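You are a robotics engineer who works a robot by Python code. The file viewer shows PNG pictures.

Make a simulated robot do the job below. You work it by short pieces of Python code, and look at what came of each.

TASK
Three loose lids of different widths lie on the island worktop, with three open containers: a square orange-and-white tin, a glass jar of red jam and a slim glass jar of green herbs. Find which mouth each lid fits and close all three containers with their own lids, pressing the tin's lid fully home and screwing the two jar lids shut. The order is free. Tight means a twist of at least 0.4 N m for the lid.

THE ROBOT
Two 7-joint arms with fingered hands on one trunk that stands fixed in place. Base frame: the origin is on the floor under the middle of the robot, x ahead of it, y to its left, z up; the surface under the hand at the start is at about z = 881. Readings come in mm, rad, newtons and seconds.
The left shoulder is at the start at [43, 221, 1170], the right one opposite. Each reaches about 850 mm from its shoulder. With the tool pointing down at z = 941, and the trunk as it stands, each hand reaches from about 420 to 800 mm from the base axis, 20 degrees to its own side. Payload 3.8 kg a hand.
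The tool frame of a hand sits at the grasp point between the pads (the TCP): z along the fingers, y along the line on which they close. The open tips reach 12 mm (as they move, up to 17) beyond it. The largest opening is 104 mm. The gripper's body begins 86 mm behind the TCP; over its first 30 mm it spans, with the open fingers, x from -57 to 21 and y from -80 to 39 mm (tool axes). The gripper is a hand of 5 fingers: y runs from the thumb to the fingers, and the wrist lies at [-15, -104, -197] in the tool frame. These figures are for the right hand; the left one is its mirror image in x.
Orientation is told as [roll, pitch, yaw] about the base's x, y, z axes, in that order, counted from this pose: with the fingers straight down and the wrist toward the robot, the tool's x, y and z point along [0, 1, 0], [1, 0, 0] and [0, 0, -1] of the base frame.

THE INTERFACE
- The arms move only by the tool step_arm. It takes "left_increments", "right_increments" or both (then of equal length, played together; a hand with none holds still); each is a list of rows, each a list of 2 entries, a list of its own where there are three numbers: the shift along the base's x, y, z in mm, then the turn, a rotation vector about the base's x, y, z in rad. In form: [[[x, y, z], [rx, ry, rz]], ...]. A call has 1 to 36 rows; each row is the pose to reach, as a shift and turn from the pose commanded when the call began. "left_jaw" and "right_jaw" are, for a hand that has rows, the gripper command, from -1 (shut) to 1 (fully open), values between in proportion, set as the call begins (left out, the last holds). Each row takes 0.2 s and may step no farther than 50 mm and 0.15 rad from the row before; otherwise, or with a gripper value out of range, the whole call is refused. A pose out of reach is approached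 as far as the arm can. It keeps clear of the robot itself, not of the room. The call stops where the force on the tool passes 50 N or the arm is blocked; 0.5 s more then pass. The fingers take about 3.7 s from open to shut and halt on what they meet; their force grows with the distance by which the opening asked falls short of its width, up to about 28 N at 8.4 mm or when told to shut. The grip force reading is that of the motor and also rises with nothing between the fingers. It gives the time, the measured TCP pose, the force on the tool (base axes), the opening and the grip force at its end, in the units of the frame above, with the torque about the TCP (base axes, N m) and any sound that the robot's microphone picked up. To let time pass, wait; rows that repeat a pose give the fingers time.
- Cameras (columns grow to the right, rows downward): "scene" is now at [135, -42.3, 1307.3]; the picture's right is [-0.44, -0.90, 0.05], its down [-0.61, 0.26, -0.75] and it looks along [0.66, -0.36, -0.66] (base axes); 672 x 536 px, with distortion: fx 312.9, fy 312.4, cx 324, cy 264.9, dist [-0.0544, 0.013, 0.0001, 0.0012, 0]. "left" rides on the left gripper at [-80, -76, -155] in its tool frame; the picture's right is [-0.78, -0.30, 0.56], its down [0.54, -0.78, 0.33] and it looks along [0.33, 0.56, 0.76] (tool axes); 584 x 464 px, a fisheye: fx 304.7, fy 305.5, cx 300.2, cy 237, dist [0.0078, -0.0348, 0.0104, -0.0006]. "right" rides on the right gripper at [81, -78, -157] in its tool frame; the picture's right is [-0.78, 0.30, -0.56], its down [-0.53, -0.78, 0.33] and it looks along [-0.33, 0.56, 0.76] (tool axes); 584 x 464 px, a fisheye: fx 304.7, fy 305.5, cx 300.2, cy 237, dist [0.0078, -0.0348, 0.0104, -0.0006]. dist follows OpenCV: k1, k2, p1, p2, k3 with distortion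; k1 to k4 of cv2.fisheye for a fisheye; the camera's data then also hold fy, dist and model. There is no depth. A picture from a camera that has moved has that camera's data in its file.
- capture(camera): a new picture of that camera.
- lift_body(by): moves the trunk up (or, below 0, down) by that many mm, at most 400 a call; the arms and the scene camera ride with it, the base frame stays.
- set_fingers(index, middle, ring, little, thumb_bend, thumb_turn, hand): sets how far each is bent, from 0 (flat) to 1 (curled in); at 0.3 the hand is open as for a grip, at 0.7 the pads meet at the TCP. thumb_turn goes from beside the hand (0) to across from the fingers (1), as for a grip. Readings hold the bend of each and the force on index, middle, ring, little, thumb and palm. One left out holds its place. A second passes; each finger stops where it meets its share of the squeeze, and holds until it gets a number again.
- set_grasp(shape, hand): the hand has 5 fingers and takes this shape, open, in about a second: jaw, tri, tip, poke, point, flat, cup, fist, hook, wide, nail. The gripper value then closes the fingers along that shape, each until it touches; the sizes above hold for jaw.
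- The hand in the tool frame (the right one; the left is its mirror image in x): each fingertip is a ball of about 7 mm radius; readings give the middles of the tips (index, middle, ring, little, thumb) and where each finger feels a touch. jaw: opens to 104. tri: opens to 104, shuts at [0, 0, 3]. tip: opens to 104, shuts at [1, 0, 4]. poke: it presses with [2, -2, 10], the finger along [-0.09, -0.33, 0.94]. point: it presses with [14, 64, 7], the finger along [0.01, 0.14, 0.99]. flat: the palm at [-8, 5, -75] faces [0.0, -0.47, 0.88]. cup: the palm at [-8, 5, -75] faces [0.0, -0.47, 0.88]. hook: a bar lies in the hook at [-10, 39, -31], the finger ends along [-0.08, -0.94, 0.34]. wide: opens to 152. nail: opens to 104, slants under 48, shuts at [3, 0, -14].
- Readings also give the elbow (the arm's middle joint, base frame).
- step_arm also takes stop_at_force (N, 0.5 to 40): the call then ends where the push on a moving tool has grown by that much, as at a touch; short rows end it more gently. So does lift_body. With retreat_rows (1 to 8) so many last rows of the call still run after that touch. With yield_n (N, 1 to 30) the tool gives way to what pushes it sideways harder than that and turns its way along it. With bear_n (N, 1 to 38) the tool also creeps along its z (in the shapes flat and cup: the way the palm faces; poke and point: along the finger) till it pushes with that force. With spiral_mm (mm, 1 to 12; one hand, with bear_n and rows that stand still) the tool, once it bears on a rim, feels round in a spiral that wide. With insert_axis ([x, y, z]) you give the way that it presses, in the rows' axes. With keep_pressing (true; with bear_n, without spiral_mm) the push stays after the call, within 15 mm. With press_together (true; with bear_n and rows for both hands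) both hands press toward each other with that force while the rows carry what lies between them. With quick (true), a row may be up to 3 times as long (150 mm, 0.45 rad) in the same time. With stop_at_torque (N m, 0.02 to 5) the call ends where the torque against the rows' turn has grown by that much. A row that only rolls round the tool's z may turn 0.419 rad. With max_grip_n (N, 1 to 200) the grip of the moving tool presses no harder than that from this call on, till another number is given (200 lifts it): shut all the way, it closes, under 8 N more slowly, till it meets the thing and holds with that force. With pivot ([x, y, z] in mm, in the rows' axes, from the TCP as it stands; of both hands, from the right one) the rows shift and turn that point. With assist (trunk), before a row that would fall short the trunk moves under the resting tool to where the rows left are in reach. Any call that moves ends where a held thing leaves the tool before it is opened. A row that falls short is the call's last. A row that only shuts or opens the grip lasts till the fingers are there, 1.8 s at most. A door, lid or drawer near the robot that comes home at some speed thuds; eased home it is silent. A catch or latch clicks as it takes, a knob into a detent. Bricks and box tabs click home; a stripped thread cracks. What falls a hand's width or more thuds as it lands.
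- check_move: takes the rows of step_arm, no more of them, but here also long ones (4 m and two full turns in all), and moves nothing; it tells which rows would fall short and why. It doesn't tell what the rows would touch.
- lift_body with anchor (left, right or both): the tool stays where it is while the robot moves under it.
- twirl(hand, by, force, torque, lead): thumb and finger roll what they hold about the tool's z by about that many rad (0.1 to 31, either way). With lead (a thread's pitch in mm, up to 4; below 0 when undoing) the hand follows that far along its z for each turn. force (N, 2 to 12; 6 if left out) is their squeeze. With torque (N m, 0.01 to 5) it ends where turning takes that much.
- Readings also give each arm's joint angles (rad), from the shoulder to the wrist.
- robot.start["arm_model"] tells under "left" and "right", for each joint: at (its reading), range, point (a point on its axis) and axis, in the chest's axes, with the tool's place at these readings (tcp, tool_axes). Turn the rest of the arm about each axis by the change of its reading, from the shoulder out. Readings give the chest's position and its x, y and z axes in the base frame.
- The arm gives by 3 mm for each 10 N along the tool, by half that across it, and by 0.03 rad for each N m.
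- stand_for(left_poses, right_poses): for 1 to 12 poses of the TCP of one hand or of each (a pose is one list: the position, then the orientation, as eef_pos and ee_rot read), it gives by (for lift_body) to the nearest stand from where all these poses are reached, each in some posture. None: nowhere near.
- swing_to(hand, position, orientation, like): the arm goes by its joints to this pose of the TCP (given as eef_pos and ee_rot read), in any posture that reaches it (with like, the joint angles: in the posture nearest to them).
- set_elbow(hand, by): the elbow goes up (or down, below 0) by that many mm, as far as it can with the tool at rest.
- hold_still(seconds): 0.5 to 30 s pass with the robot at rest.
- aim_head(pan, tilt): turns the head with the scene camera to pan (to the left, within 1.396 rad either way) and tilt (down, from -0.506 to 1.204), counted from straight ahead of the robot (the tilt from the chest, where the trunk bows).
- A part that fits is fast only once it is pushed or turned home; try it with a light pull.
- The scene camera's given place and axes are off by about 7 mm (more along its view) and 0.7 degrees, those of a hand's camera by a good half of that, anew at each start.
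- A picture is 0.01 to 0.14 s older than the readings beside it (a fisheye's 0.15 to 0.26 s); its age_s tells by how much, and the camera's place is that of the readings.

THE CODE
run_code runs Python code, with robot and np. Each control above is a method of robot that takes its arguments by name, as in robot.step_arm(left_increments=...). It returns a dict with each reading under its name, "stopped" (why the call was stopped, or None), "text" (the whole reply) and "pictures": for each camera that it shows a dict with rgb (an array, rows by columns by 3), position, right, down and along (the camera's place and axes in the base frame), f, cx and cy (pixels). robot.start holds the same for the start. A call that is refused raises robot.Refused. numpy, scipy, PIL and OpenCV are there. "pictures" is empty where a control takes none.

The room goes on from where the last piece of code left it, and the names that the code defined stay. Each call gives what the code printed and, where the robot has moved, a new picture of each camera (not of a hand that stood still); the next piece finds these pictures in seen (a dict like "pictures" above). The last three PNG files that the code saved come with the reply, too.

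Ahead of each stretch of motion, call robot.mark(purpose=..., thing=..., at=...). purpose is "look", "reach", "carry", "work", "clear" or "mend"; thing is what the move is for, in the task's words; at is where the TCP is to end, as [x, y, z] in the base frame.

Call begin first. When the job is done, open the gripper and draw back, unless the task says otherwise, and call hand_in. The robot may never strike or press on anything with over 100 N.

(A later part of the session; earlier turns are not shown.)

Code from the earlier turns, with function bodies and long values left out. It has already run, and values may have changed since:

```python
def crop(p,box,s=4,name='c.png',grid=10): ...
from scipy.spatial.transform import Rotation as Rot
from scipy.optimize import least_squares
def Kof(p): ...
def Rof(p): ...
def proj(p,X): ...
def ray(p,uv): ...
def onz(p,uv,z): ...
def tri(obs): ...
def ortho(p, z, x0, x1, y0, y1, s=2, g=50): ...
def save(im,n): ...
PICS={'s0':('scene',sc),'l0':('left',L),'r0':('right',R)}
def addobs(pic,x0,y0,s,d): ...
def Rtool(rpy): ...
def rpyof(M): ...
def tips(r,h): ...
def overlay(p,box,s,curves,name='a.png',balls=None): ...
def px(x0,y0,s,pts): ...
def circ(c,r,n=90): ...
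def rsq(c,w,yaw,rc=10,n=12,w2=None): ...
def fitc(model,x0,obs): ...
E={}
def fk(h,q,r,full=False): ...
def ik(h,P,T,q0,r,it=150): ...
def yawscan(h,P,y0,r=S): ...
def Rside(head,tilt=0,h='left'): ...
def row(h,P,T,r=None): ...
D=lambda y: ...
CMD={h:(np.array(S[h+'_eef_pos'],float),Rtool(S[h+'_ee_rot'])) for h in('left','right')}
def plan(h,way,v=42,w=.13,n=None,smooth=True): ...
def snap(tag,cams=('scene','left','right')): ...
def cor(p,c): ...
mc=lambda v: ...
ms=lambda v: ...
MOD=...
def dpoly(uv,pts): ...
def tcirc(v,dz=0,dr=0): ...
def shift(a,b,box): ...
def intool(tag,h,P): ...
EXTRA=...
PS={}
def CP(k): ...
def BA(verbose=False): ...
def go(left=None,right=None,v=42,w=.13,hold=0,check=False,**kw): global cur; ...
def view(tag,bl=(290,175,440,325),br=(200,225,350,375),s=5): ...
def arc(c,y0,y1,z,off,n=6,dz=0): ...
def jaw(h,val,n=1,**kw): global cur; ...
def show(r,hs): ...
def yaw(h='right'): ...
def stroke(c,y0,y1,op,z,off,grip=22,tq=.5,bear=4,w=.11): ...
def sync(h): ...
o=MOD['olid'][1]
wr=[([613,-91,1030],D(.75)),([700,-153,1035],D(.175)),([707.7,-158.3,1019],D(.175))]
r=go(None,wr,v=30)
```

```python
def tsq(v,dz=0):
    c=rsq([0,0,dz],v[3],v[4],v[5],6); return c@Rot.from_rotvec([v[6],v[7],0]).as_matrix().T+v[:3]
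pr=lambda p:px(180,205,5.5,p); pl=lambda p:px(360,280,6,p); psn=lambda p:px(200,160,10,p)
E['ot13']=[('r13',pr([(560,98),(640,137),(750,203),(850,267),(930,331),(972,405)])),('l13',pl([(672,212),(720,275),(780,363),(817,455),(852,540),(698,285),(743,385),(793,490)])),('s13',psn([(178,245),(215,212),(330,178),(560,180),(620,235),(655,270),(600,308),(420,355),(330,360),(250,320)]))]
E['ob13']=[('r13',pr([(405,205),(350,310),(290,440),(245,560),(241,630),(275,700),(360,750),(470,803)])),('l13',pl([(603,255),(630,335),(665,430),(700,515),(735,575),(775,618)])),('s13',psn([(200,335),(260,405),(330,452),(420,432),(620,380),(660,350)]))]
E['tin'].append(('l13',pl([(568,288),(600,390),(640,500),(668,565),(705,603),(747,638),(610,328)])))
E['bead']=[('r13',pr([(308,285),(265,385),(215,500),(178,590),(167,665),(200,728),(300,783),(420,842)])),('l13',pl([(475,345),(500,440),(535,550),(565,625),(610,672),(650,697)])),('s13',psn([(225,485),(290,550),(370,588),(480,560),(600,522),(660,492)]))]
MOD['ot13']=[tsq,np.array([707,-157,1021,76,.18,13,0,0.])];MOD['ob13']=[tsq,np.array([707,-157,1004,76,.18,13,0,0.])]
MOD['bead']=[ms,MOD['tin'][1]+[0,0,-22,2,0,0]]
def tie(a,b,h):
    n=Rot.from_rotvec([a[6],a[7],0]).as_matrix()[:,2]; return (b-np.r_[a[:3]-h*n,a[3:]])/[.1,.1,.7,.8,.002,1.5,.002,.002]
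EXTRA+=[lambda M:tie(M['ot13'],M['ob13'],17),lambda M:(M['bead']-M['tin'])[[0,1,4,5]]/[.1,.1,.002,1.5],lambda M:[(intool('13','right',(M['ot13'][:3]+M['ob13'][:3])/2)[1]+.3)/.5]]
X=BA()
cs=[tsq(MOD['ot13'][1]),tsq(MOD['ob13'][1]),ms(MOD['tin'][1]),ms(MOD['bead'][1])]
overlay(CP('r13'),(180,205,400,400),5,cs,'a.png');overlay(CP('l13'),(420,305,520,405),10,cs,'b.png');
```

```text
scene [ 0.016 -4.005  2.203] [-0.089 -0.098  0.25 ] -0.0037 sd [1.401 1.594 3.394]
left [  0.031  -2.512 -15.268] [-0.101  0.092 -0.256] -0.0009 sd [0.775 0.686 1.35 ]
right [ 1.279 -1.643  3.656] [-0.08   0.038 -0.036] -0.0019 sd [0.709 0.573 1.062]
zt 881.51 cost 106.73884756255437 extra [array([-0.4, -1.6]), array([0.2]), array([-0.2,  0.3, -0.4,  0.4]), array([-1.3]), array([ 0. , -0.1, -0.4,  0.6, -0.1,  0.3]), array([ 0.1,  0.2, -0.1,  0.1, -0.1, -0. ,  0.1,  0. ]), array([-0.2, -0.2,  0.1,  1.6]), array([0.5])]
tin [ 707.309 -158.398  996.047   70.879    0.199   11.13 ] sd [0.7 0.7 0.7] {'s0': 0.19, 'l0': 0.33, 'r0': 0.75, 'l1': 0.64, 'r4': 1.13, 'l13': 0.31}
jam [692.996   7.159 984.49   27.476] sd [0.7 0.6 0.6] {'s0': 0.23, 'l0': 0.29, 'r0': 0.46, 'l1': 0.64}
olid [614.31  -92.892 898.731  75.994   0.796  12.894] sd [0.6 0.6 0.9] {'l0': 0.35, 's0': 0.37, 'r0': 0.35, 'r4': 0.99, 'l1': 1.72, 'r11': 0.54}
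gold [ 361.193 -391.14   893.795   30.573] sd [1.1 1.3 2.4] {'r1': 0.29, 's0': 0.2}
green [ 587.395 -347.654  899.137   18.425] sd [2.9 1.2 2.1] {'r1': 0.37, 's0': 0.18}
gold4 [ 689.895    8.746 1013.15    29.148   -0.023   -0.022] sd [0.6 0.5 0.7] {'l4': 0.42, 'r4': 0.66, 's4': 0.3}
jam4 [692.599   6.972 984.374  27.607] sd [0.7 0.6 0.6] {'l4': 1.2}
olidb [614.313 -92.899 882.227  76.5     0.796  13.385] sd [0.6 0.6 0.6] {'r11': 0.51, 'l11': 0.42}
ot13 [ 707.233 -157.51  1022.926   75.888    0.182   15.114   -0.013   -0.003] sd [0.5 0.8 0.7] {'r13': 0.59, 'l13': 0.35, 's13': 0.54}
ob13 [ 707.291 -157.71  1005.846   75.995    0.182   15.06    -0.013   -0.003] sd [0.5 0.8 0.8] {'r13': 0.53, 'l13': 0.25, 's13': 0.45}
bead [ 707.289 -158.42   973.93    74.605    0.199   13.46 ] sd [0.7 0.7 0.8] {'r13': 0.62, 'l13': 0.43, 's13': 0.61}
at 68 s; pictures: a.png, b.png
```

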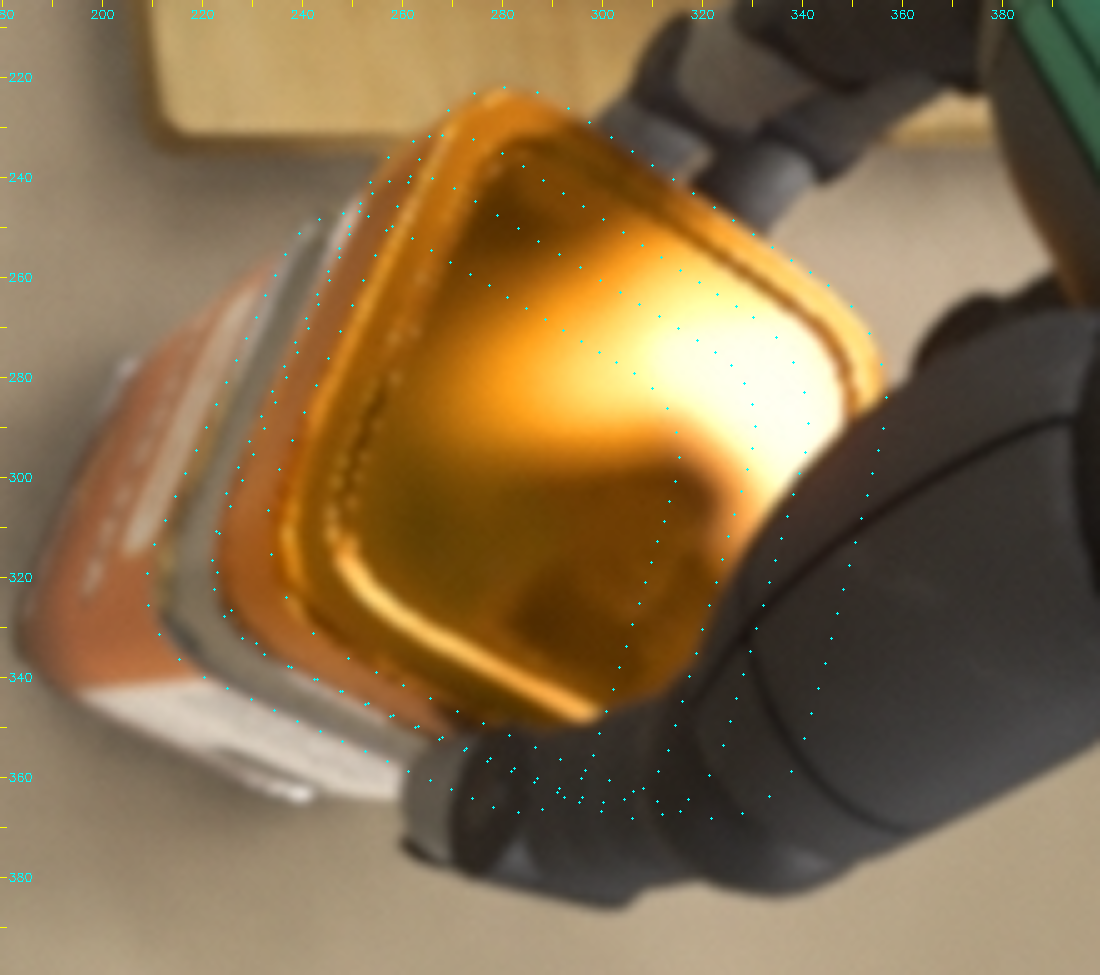

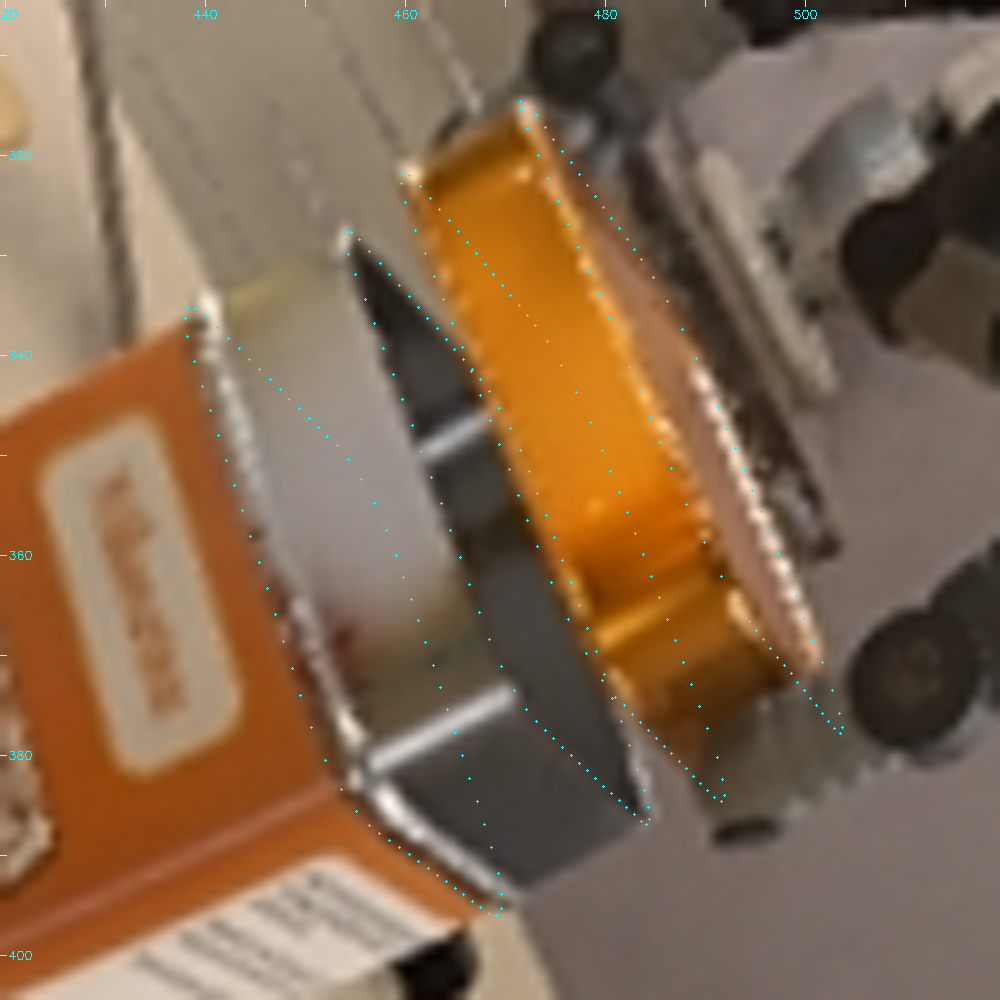

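```python
sync('right'); P,T=CMD['right']
Tt=Rot.from_rotvec([.007,.002,.012]).as_matrix()@T; Pt=P+[0,-.7,0]
robot.mark(purpose='carry',thing='orange lid onto the tin',at=[707.1,-157.2,998])
r=go(None,[(np.r_[Pt[:2],1009],Tt)],v=3); sync('right')
r=go(None,[(np.r_[Pt[:2],1007],Tt),(np.r_[Pt[:2],990],Tt)],v=1.8,stop_at_force=3)
view('14',(420,305,520,405),(200,260,300,360),7)
```

```text
t 68.7 stopped: None
  right eef_pos=[708.2, -158.1, 1008.3] ee_rot=[0.005, 0.0, 0.187] force=[0.2, -0.1, 0.3] moment=[-0.02, 0.02, -0.03] opening=78.5 finger forces=[8.7, 8.9, 0.0, 0.1, 17.7, 0.1]
  > right_touch: [[8.1, 39.8, 3.9], [-9.2, 40.6, 3.5], -, -, [0.8, -41.5, 2.8]]
t 70.4 stopped: stopped in row 6 (right hand): the force on the tool changed by as much as was asked; the commanded pose now lies on the row's line, as far along as the tool got
  right eef_pos=[706.5, -156.6, 1007.5] ee_rot=[0.015, 0.0, 0.186] force=[0.1, 0.2, 1.3] moment=[0.01, -0.05, -0.04] opening=76.3 finger forces=[9.1, 9.1, 0.1, 0.1, 18.4, 0.1]
  > right_touch: [[9.4, 41.1, 4.7], [-9.3, 41.9, 3.8], -, -, [-0.2, -40.6, 2.5]]
at 70 s; pictures: scene, right, b.png
```

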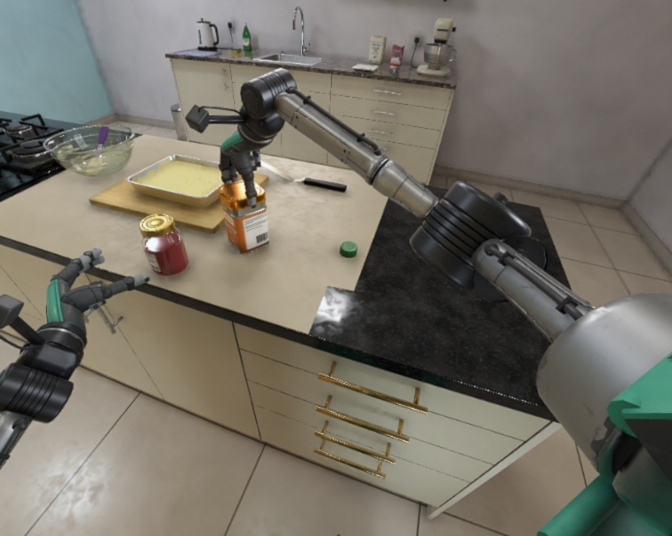

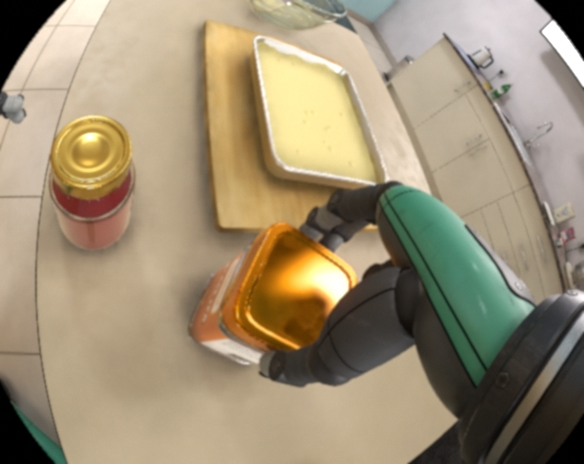

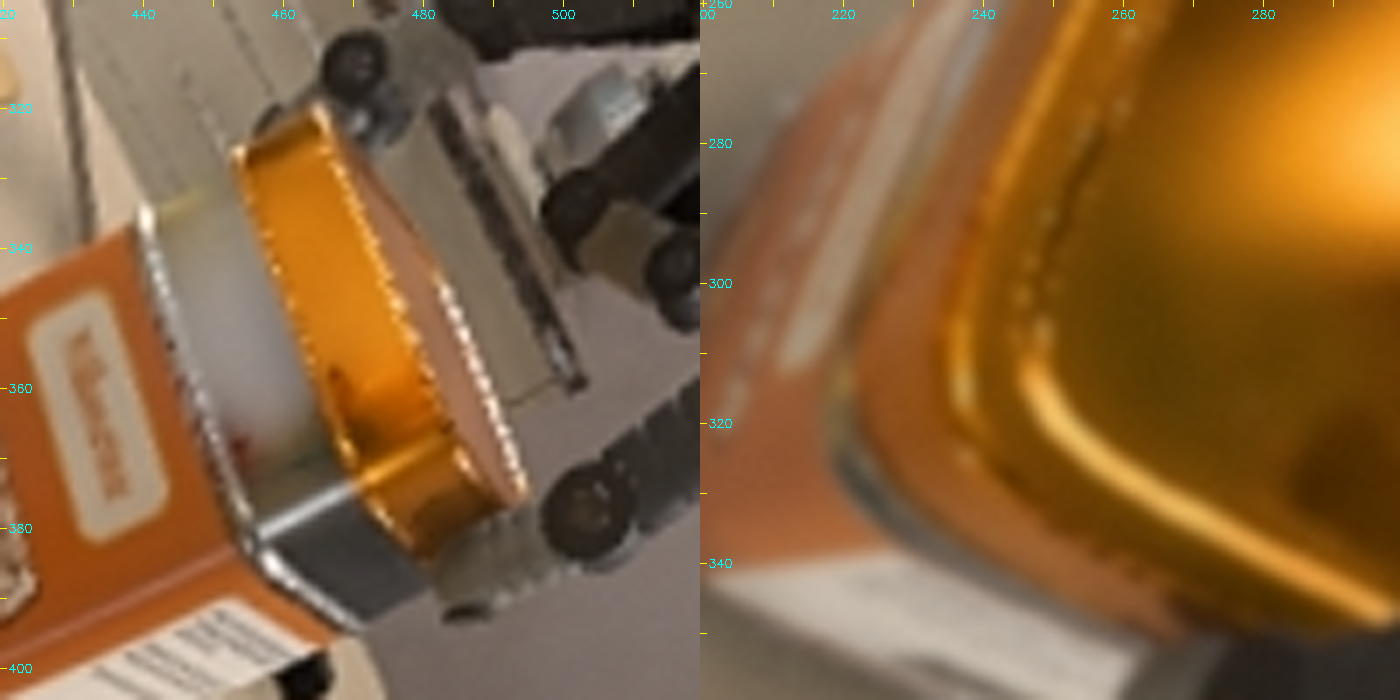

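```python
robot.mark(purpose='work',thing='press the orange lid onto the tin',at=[707.1,-157.2,989])
Z=[[0,0,0],[0,0,0]]
r=robot.step_arm(right_increments=[Z]*6,bear_n=12,spiral_mm=3); cur=r; show(r,['right']); sync('right')
view('15',(420,305,520,405),(200,260,300,360),7)
```

```text
t 76.7 stopped: stopped in row 6 (right hand): it sank and bears again, or is held from two sides; the commanded pose is now the measured one
  right eef_pos=[707.0, -152.7, 998.0] ee_rot=[-0.022, 0.0, 0.199] force=[-2.2, -0.3, 3.1] moment=[-0.05, 0.0, 0.01] opening=78.4 finger forces=[8.3, 8.6, 0.0, 0.1, 18.1, 0.0]
  > left_mean force: [-0.02, -0.08, -0.03]
  > right_mean force: [0.18, -0.14, 4.66]
  > right_touch: [[8.5, 40.3, 3.3], [-8.8, 40.3, 3.8], -, -, [-0.5, -41.2, 1.9]]
at 77 s; pictures: scene, right, b.png
```

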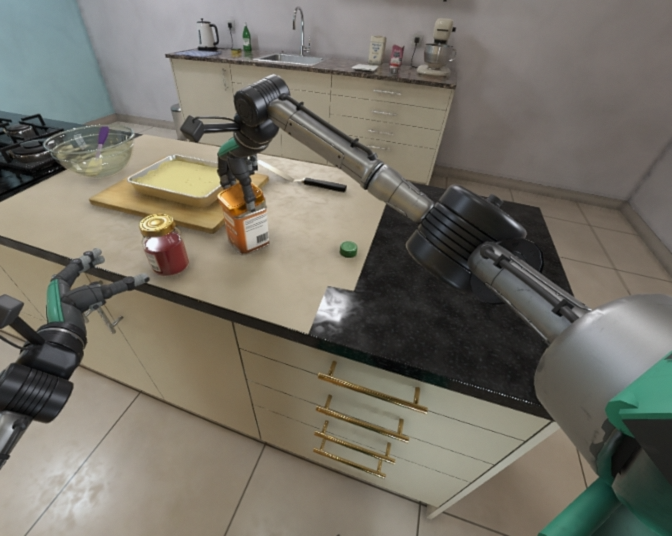

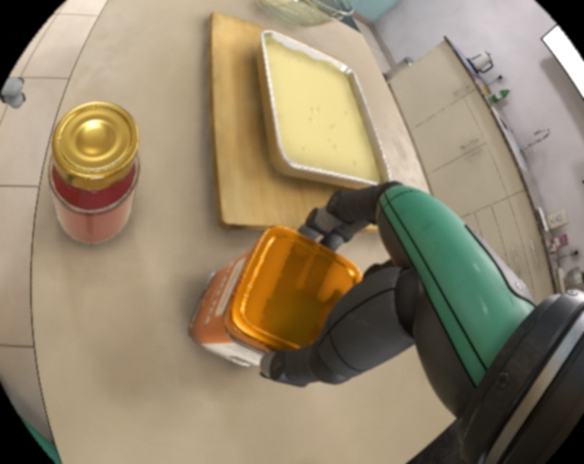

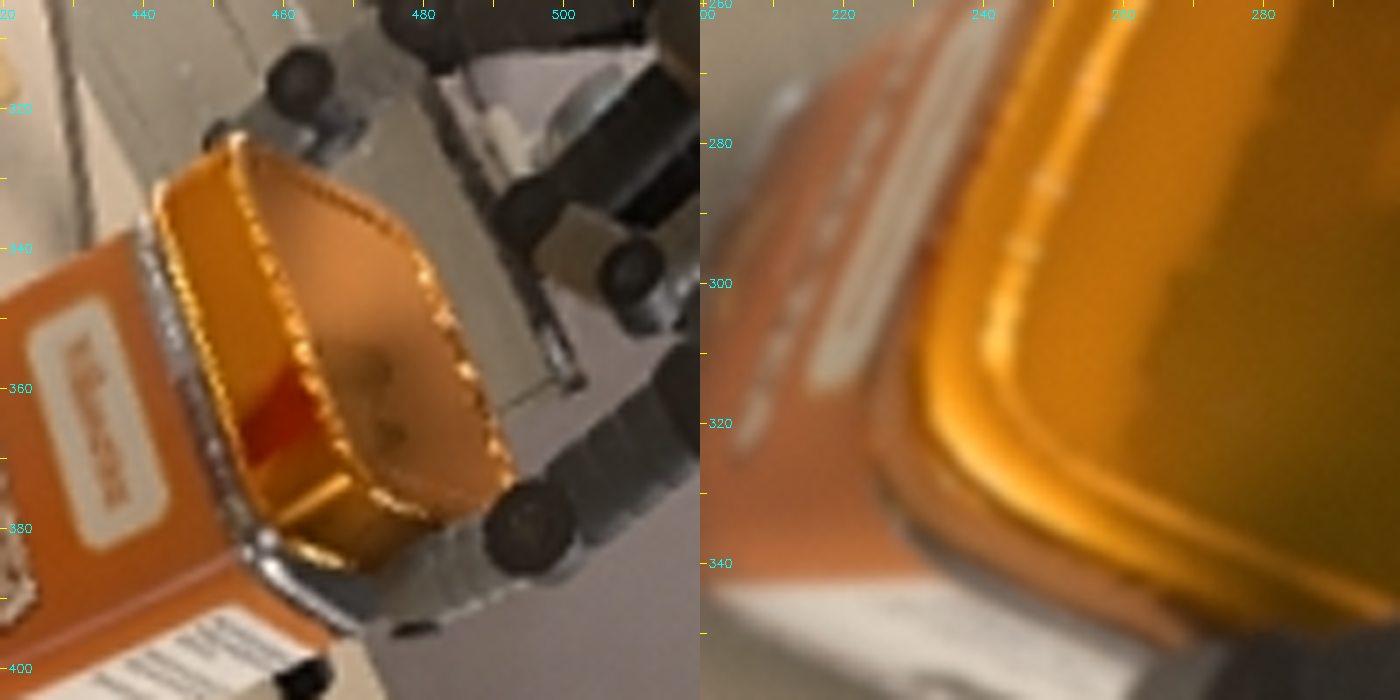

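```python
crop(PICS['r15'][1],(180,205,400,400),5.5,'a.png');crop(PICS['l15'][1],(420,305,520,405),10,'b.png');crop(PICS['s15'][1],(200,160,290,260),10,'c.png');
print('tin shift l',shift(PICS['l13'][1]['rgb'],PICS['l15'][1]['rgb'],(405,345,438,400)),shift(PICS['l13'][1]['rgb'],PICS['l15'][1]['rgb'],(372,360,410,425)),'s',shift(PICS['s13'][1]['rgb'],PICS['s15'][1]['rgb'],(222,222,275,258)))
print(r['text'])
```

```text
tin shift l (array([-0.214,  0.903], dtype=float32), 0.984) (array([-0.148,  0.781], dtype=float32), 0.984) s (array([0.293, 0.277], dtype=float32), 0.964)
time_s: 76.7
left_eef_pos: [628.7, 83.0, 953.5]
left_ee_rot: [-1.471, -0.002, 0.658]
left_force: [-0.5, 0.8, 0.9]
left_mean force: [-0.02, -0.08, -0.03]
left_moment: [-0.01, -0.01, -0.01]
left_opening: 94.9
left_finger_force: 0.1
left_shape: tri
left_bend: [0.33, 0.32, 0.95, 0.97, 0.34, 0.98]
left_finger forces: [0.1, 0.0, 0.1, 0.0, 0.0, 0.0]
left_fingertips: [[-8.5, 55.9, 3.4], [8.7, 57.5, 3.5], [24.5, -8.6, -54.7], [36.4, -9.4, -61.2], [0.7, -58.1, 1.4]]
left_joint angles: [0.407, 0.473, -0.543, 1.763, -0.328, -0.41, 2.381]
left_elbow: [146.0, 338.2, 923.0]
right_eef_pos: [707.0, -152.7, 998.0]
right_ee_rot: [-0.022, 0.0, 0.199]
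right_force: [-2.2, -0.3, 3.1]
right_mean force: [0.18, -0.14, 4.66]
right_moment: [-0.05, 0.0, 0.01]
right_opening: 78.4
right_finger_force: 19.9
right_shape: tri
right_bend: [0.41, 0.41, 1.0, 1.0, 0.4, 0.99]
right_finger forces: [8.3, 8.6, 0.0, 0.1, 18.1, 0.0]
right_fingertips: [[9.0, 45.4, 3.9], [-10.1, 44.6, 4.3], [-24.6, -4.0, -65.5], [-37.0, -5.0, -70.9], [0.2, -46.5, 3.2]]
right_touch: [[8.5, 40.3, 3.3], [-8.8, 40.3, 3.8], -, -, [-0.5, -41.2, 1.9]]
right_joint angles: [1.41, 0.4, -0.941, 1.058, 0.866, -1.258, 0.297]
right_elbow: [316.7, -314.3, 1111.4]
right joints allow a turn about the tool's z of: [1.222, -0.698]
the right tool went since the first touch: [0.9, 3.2, -8.1]
trunk travel left (down, up): [-247.0, 209.0]
chest position: [3.9, 0.0, 1174.3]
chest axes: [[0.9933, 0.0, -0.1155], [0.0, 1.0, 0.0001], [0.1155, -0.0001, 0.9933]]
head pan, tilt: [-0.461, 0.613]
stopped in row 6 (right hand): it sank and bears again, or is held from two sides; the commanded pose is now the measured one
at 77 s; pictures: a.png, b.png, c.png
```

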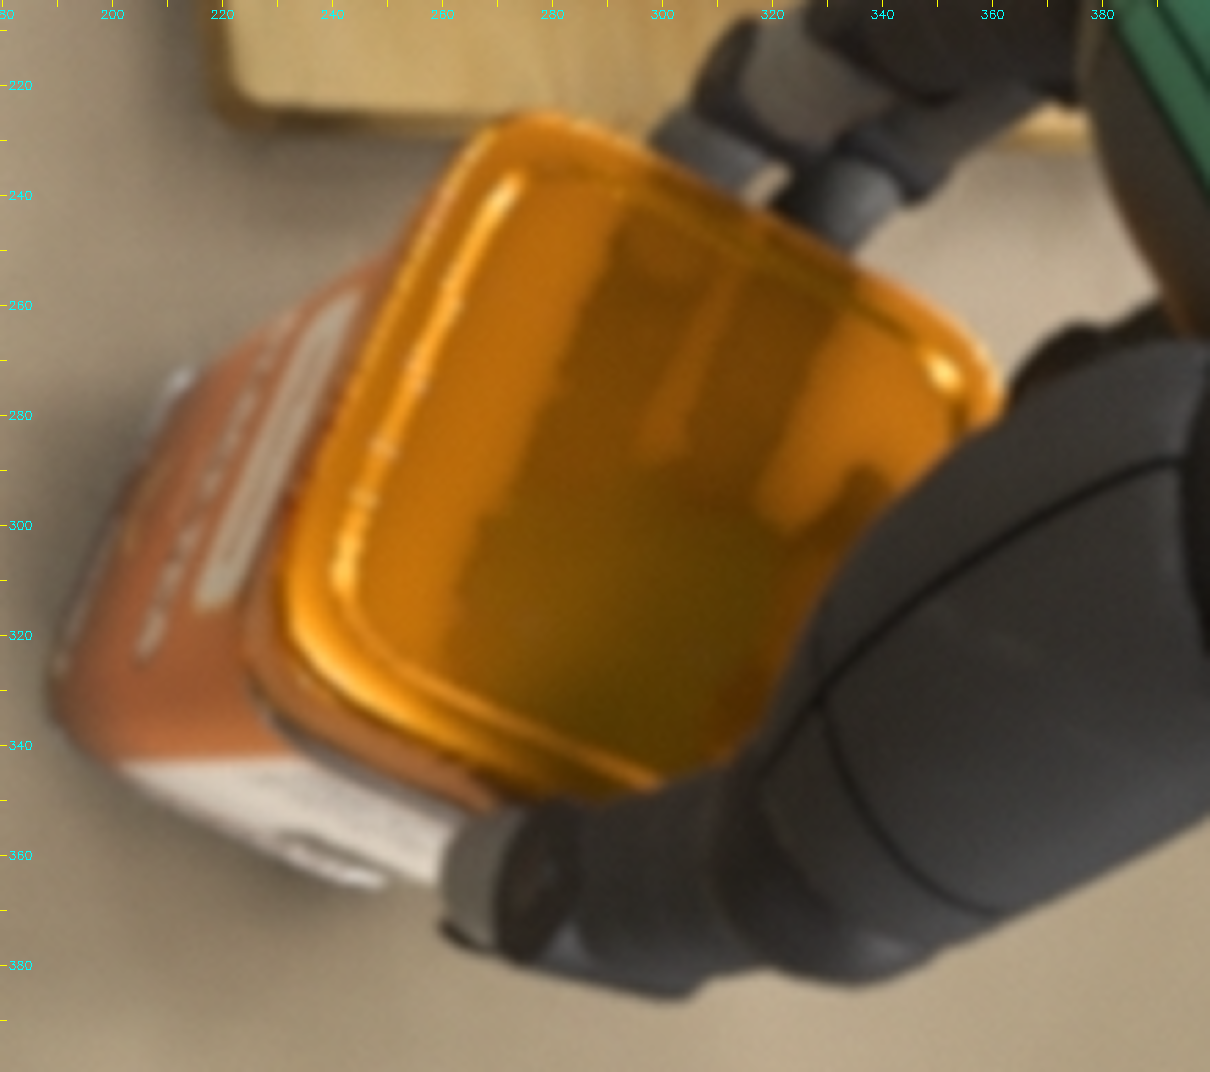

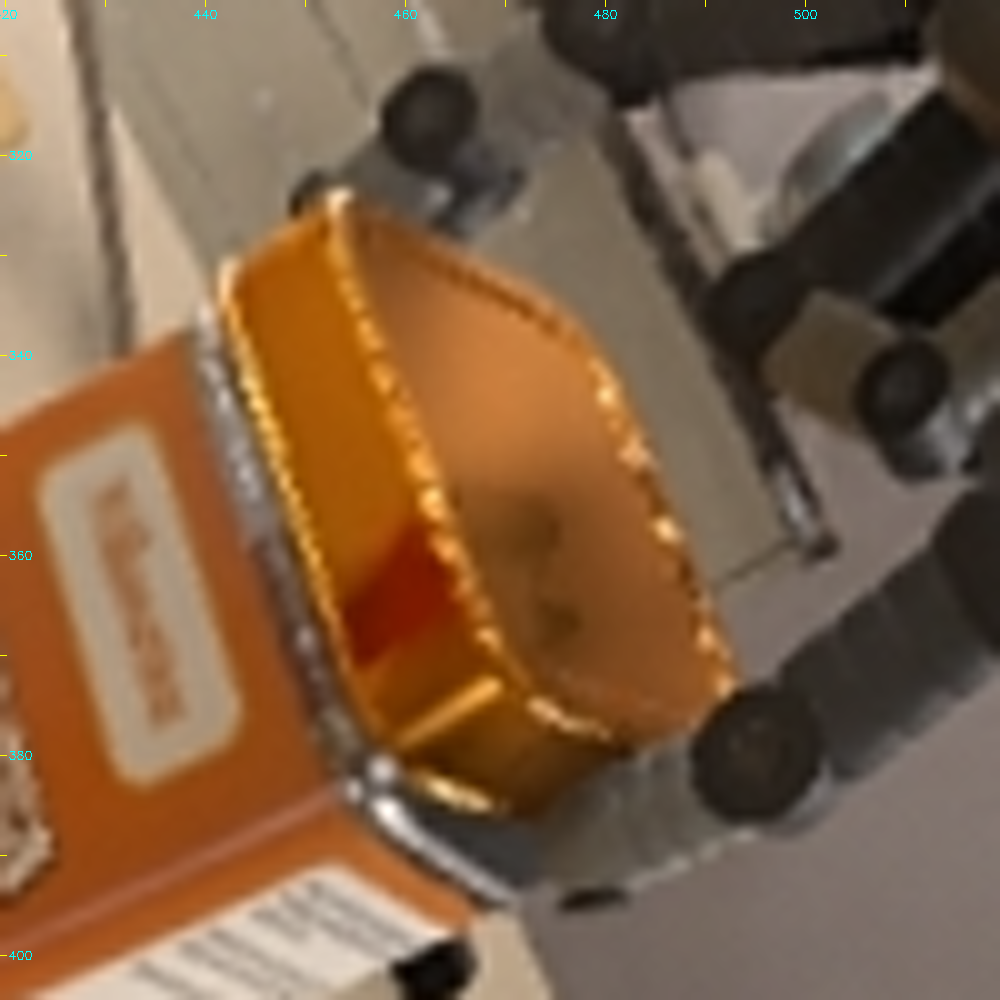

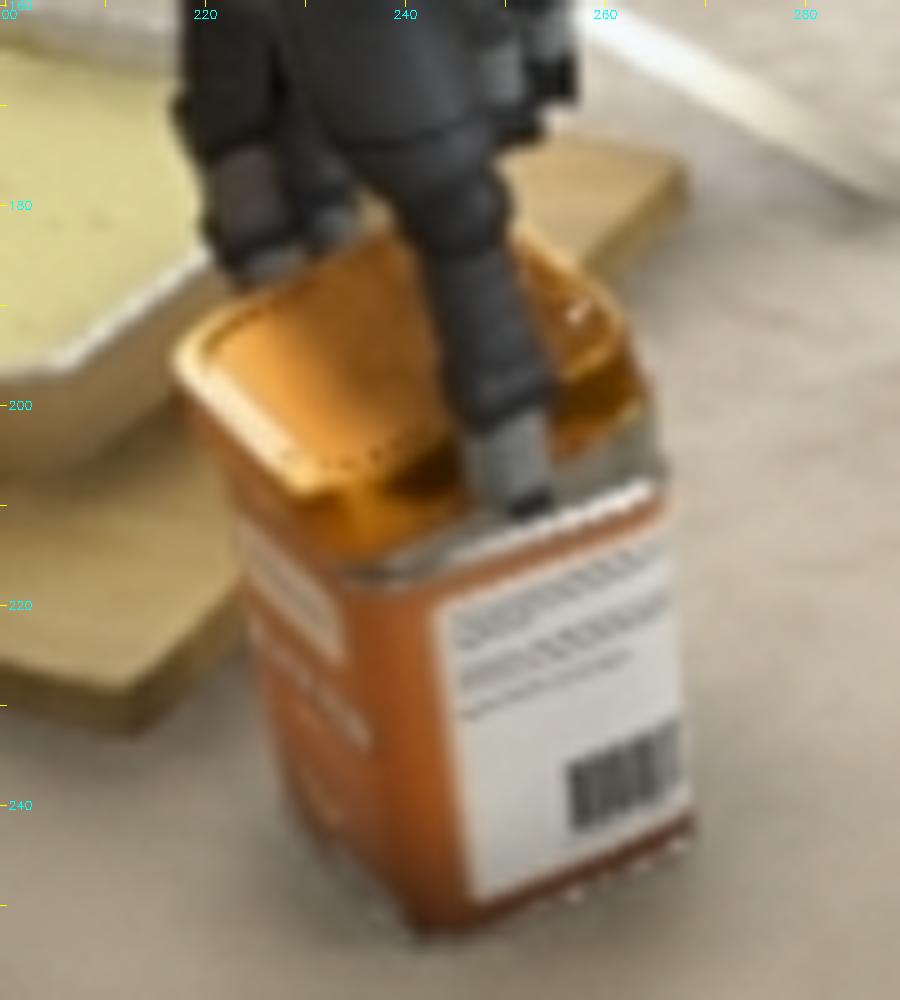

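```python
pl2=lambda p:px(420,305,10,p)
for c in 'ls': PS[c+'15']=PS[c+'13']
top=[('r15',pr([(540,110),(640,145),(750,203),(850,257),(940,300),(1003,385)])),('l15',pl2([(338,187),(470,248),(565,308),(615,385),(680,535),(738,680),(375,370),(440,550),(520,705),(610,742)])),('s15',psn([(172,355),(230,298),(380,228),(540,240),(620,315),(590,375),(400,462),(305,495),(230,432)]))]
bot=[('r15',pr([(245,620),(262,685),(360,750),(470,803)])),('l15',pl2([(222,270),(250,415),(300,575),(345,695),(400,770),(490,812)])),('s15',psn([(350,566),(440,535),(600,445),(648,405)]))]
def fitlid(top,bot,x0):
    def mk(v): return np.r_[v[:3],75.9,v[3],15,v[4:6]]
    f=lambda v:np.concatenate([dpoly(proj(CP(k),tsq(mk(v),17)),p) for k,p in top]+[dpoly(proj(CP(k),tsq(mk(v))),p) for k,p in bot])
    s=least_squares(f,x0,loss='soft_l1',f_scale=.7); print('rms',np.sqrt(np.mean(s.fun**2))); return mk(s.x)
lb=fitlid(top,bot,[707,-155,988,.19,-.22,-.04]); print(lb)
tc=MOD['tin'][1][:3]; u=np.array([np.cos(.195),np.sin(.195),0]); w_=np.array([-np.sin(.195),np.cos(.195),0])
print('rel',(lb[:3]-tc)@u,(lb[:3]-tc)@w_,'tilt',np.r_[lb[6:],0]@u,np.r_[lb[6:],0]@w_,'intool',intool('15','right',lb[:3]))
# tin shift
A=[];b=[]
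for k,Pq,s_ in(('l13',tc+36*w_+[0,0,-45],[-.21,.9]),('l13',tc+36*w_-30*u+[0,0,-100],[-.15,.78]),('s13',tc-36*u+[0,0,-80],[.29,.28])):
    A.append(np.c_[proj(CP(k),Pq+[1,0,0])[0]-proj(CP(k),Pq)[0],proj(CP(k),Pq+[0,1,0])[0]-proj(CP(k),Pq)[0]])
    bg=shift(PICS[k][1]['rgb'],PICS[k[0]+'15'][1]['rgb'],(290,270,400,350) if k[0]=='l' else (135,210,195,280))[0]; print('bg',bg); b.append(s_-bg)
d=np.linalg.lstsq(np.vstack(A),np.concatenate(b),rcond=None)[0]; print('tin moved',d,np.r_[d,0]@u,np.r_[d,0]@w_)
```

```text
rms 0.5071038196770085
[ 709.447 -156.655  987.398   75.9      0.197   15.      -0.207   -0.079]
rel 2.435041414891193 1.2957163247395687 tilt -0.21834098748667452 -0.03785899188863841 intool [-4.127  1.617 10.696]
bg [-0.115 -0.269]
bg [-0.115 -0.269]
bg [ 0.142 -0.082]
tin moved [-1.786  0.279] -1.6976487981758663 0.619446474005754
at 77 s; pictures: none, as the robot has not moved
```

```python
sync('right'); P,T=CMD['right']
Rl=Rot.from_rotvec([lb[6],lb[7],0]).as_matrix()
lc=lb[:3]-1.5*u
piv=lc+Rl@(-36*w_); print('pivot',piv)
way=[]
for f in np.linspace(0,1,5)[1:]:
    Rf=Rot.from_rotvec(f*(.17*u+.02*w_)).as_matrix()
    way.append((piv+Rf@(P-piv)+f*(-1.8*w_+[0,0,.7]),Rf@T))
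print(way[-1][0],rpyof(way[-1][1]),'lid centre',piv+Rf@(lc-piv)-1.8*w_)
robot.mark(purpose='mend',thing='level the orange lid on the tin',at=way[-1][0].round(1).tolist())
r=go(None,way,w=.025)
view('16',(420,305,520,405),(200,260,300,360),7)
crop(PICS['r16'][1],(180,205,400,400),5.5,'a.png');crop(PICS['l16'][1],(420,305,520,405),10,'b.png');crop(PICS['s16'][1],(200,160,290,260),10,'c.png');
```

```text
pivot [ 714.64  -191.454  995.194]
[ 707.672 -155.466 1005.341] [0.148 0.019 0.201] lid centre [ 708.073 -157.933  993.454]
t 79.1 stopped: None
  right eef_pos=[707.3, -155.3, 1003.4] ee_rot=[0.146, 0.02, 0.199] force=[0.9, 1.3, 2.0] moment=[-0.08, -0.08, 0.05] opening=77.9 finger forces=[8.9, 9.0, 0.1, 0.0, 18.0, 0.0]
  > right_touch: [[9.6, 40.5, 3.9], [-7.9, 40.8, 4.9], -, -, [0.6, -40.3, 3.0]]
at 79 s; pictures: scene, right, a.png, b.png, c.png
```

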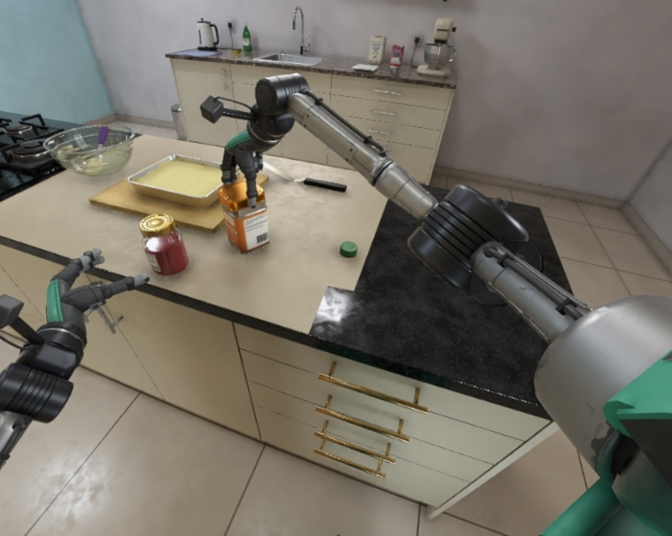

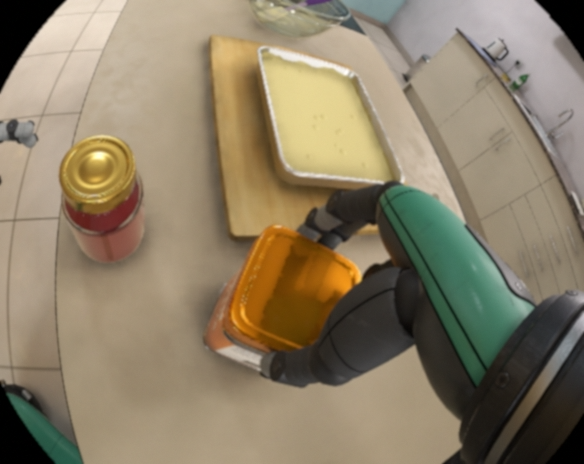

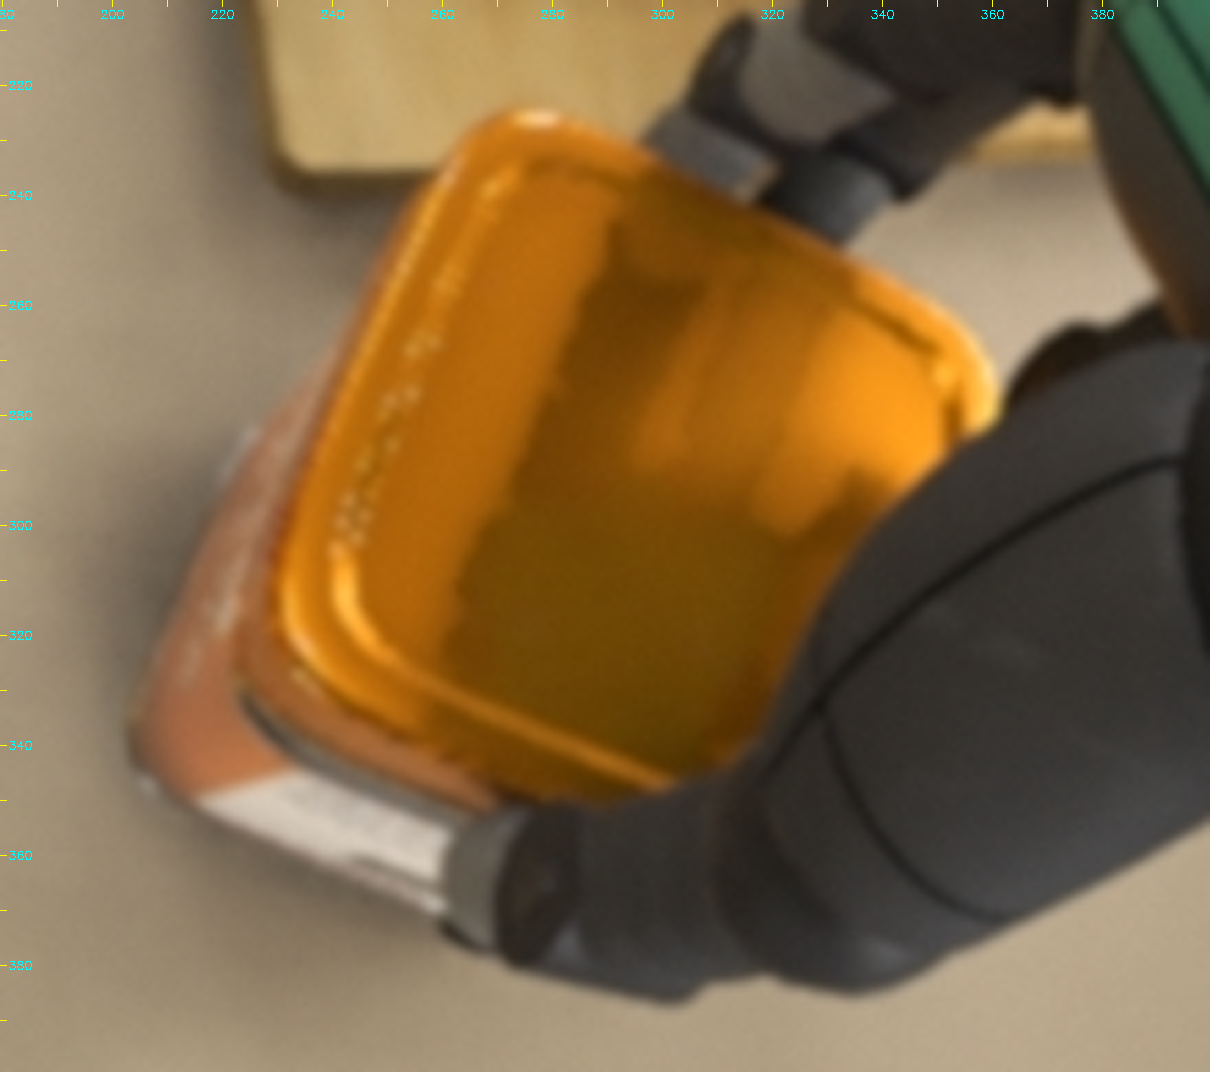

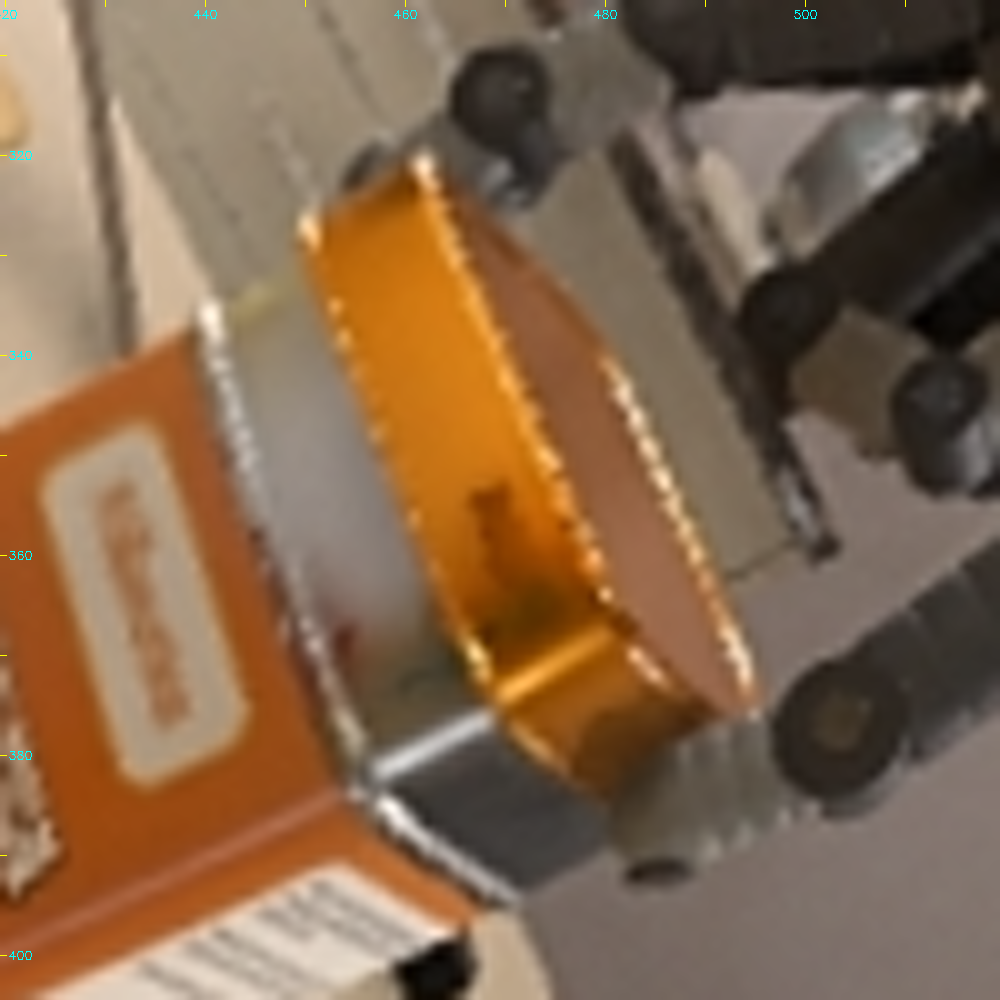

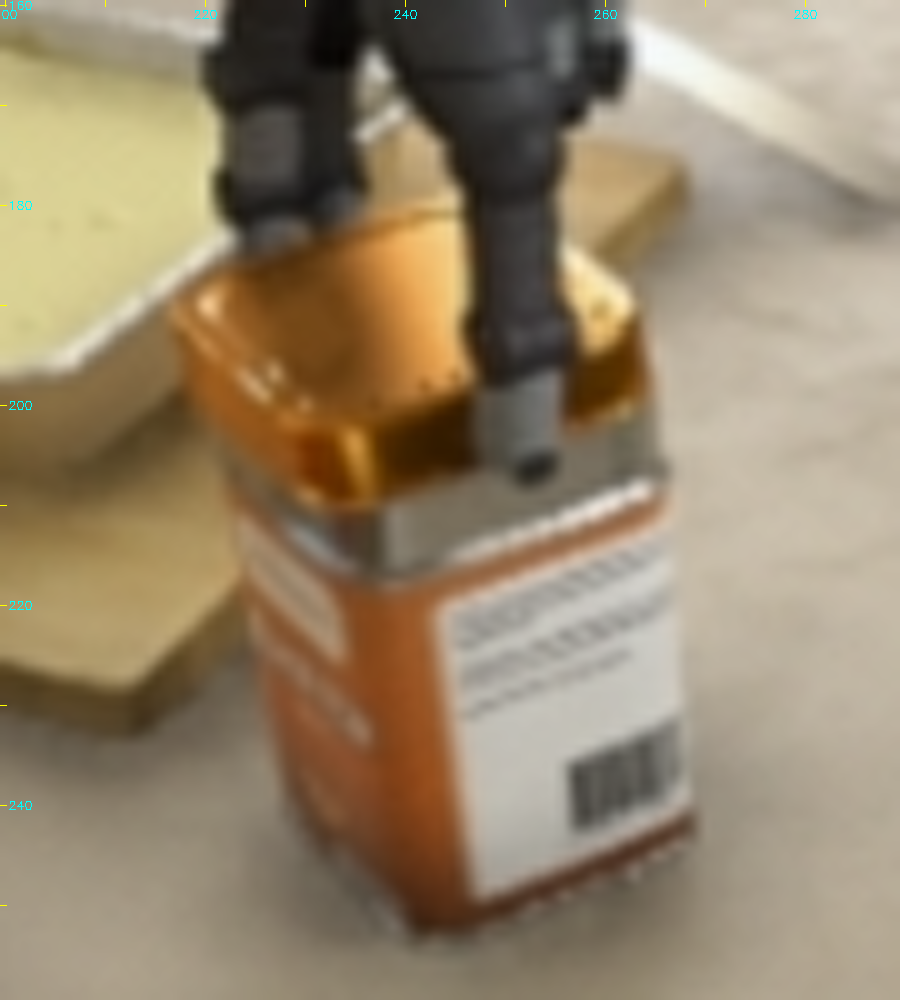

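```python
for c in 'ls': PS[c+'16']=PS[c+'13']
top=[('r16',pr([(535,108),(640,143),(750,202),(850,256),(940,299),(1001,385)])),('l16',pl2([(420,153),(520,238),(580,308),(625,375),(690,520),(758,695),(462,280),(545,470),(605,605),(660,680)])),('s16',psn([(170,315),(235,268),(400,212),(580,252),(635,303),(600,350),(420,412),(310,425),(240,382)]))]
bot=[('r16',pr([(235,630),(255,690),(360,752),(470,804),(375,265)])),('l16',pl2([(298,220),(335,350),(405,540),(465,665),(510,735),(590,800)])),('s16',psn([(270,482),(340,510),(440,482),(600,425),(648,392)]))]
lb=fitlid(top,bot,[707,-157,992,.19,-.05,-.01]); print(lb)
print('intool',intool('16','right',lb[:3]))
def tinmove(tag):
    A=[];b=[]
    for k,Pq,box,bgb in(('l13',tc+36*w_+[0,0,-45],(405,345,438,400),(270,120,400,250)),('l13',tc+36*w_-30*u+[0,0,-100],(372,360,410,425),(270,120,400,250)),('s13',tc-36*u+[0,0,-80],(222,222,275,258),(100,210,205,300))):
        A.append(np.c_[proj(CP(k),Pq+[1,0,0])[0]-proj(CP(k),Pq)[0],proj(CP(k),Pq+[0,1,0])[0]-proj(CP(k),Pq)[0]])
        a_,b_=PICS[k][1]['rgb'],PICS[k[0]+tag][1]['rgb']; b.append(shift(a_,b_,box)[0]-shift(a_,b_,bgb)[0])
    return np.r_[np.linalg.lstsq(np.vstack(A),np.concatenate(b),rcond=None)[0],0]
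print(tinmove('15')); d=tinmove('16'); print('tin moved',d)
print('rel',(lb[:3]-tc-d)@u,(lb[:3]-tc-d)@w_,'tilt',np.r_[lb[6:],0]@u,np.r_[lb[6:],0]@w_)
```

```text
rms 0.49267784865159264
[ 707.753 -156.2    994.3     75.9      0.199   15.      -0.07     0.006]
intool [-2.284  0.448  8.854]
[-1.077  0.165  0.   ]
tin moved [-0.728 -0.49   0.   ]
rel 1.671293532214554 2.4108962283538857 tilt -0.06783930615469079 0.019633845206221523
at 79 s; pictures: none, as the robot has not moved
```

```python
sync('right'); P,T=CMD['right']
R1=Rot.from_rotvec(.025*u-.008*w_).as_matrix(); lc=lb[:3]
lc1=lc-3.2*w_-.7*u+[0,0,1.2]; P1=lc1+R1@(P-lc)
R2=Rot.from_rotvec(.068*u-.012*w_).as_matrix(); lc2=lc1+[0,0,-3.5]; P2=lc2+R2@(P-lc)
robot.mark(purpose='mend',thing='set the orange lid level onto the tin',at=(P2-[0,0,12]).round(1).tolist())
r=go(None,[(P1,R1@T)],v=1.2,w=.02)
r=go(None,[(P2,R2@T),(P2-[0,0,14]+.6*w_,R2@T)],v=1.5,w=.02,stop_at_force=4)
view('17',(420,305,520,405),(200,260,300,360),7)
save(np.hstack([crop(PICS['l17'][1],(420,305,520,405),7,None),crop(PICS['s17'][1],(200,160,290,260),7,None)]),'b.png')
```

```text
t 80.3 stopped: None
  right eef_pos=[708.0, -158.7, 1004.9] ee_rot=[0.165, 0.015, 0.202] force=[0.4, 1.2, 2.7] moment=[-0.03, -0.08, 0.06] opening=77.1 finger forces=[9.1, 9.3, 0.1, 0.0, 18.3, 0.0]
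  > right_touch: [[8.8, 40.9, 3.9], [-9.2, 41.2, 3.5], -, -, [0.0, -41.2, 2.5]]
t 82.8 stopped: stopped in row 10 (right hand): the force on the tool changed by as much as was asked; the commanded pose now lies on the row's line, as far along as the tool got
  right eef_pos=[707.5, -159.9, 997.7] ee_rot=[0.212, 0.003, 0.202] force=[0.2, 0.4, 1.7] moment=[-0.05, -0.06, 0.09] opening=76.4 finger forces=[8.8, 9.3, 0.0, 0.0, 18.3, 0.0]
  > right_touch: [[9.4, 39.6, 4.9], [-8.1, 40.4, 3.7], -, -, [0.9, -41.0, 3.1]]
at 83 s; pictures: scene, right, b.png
```

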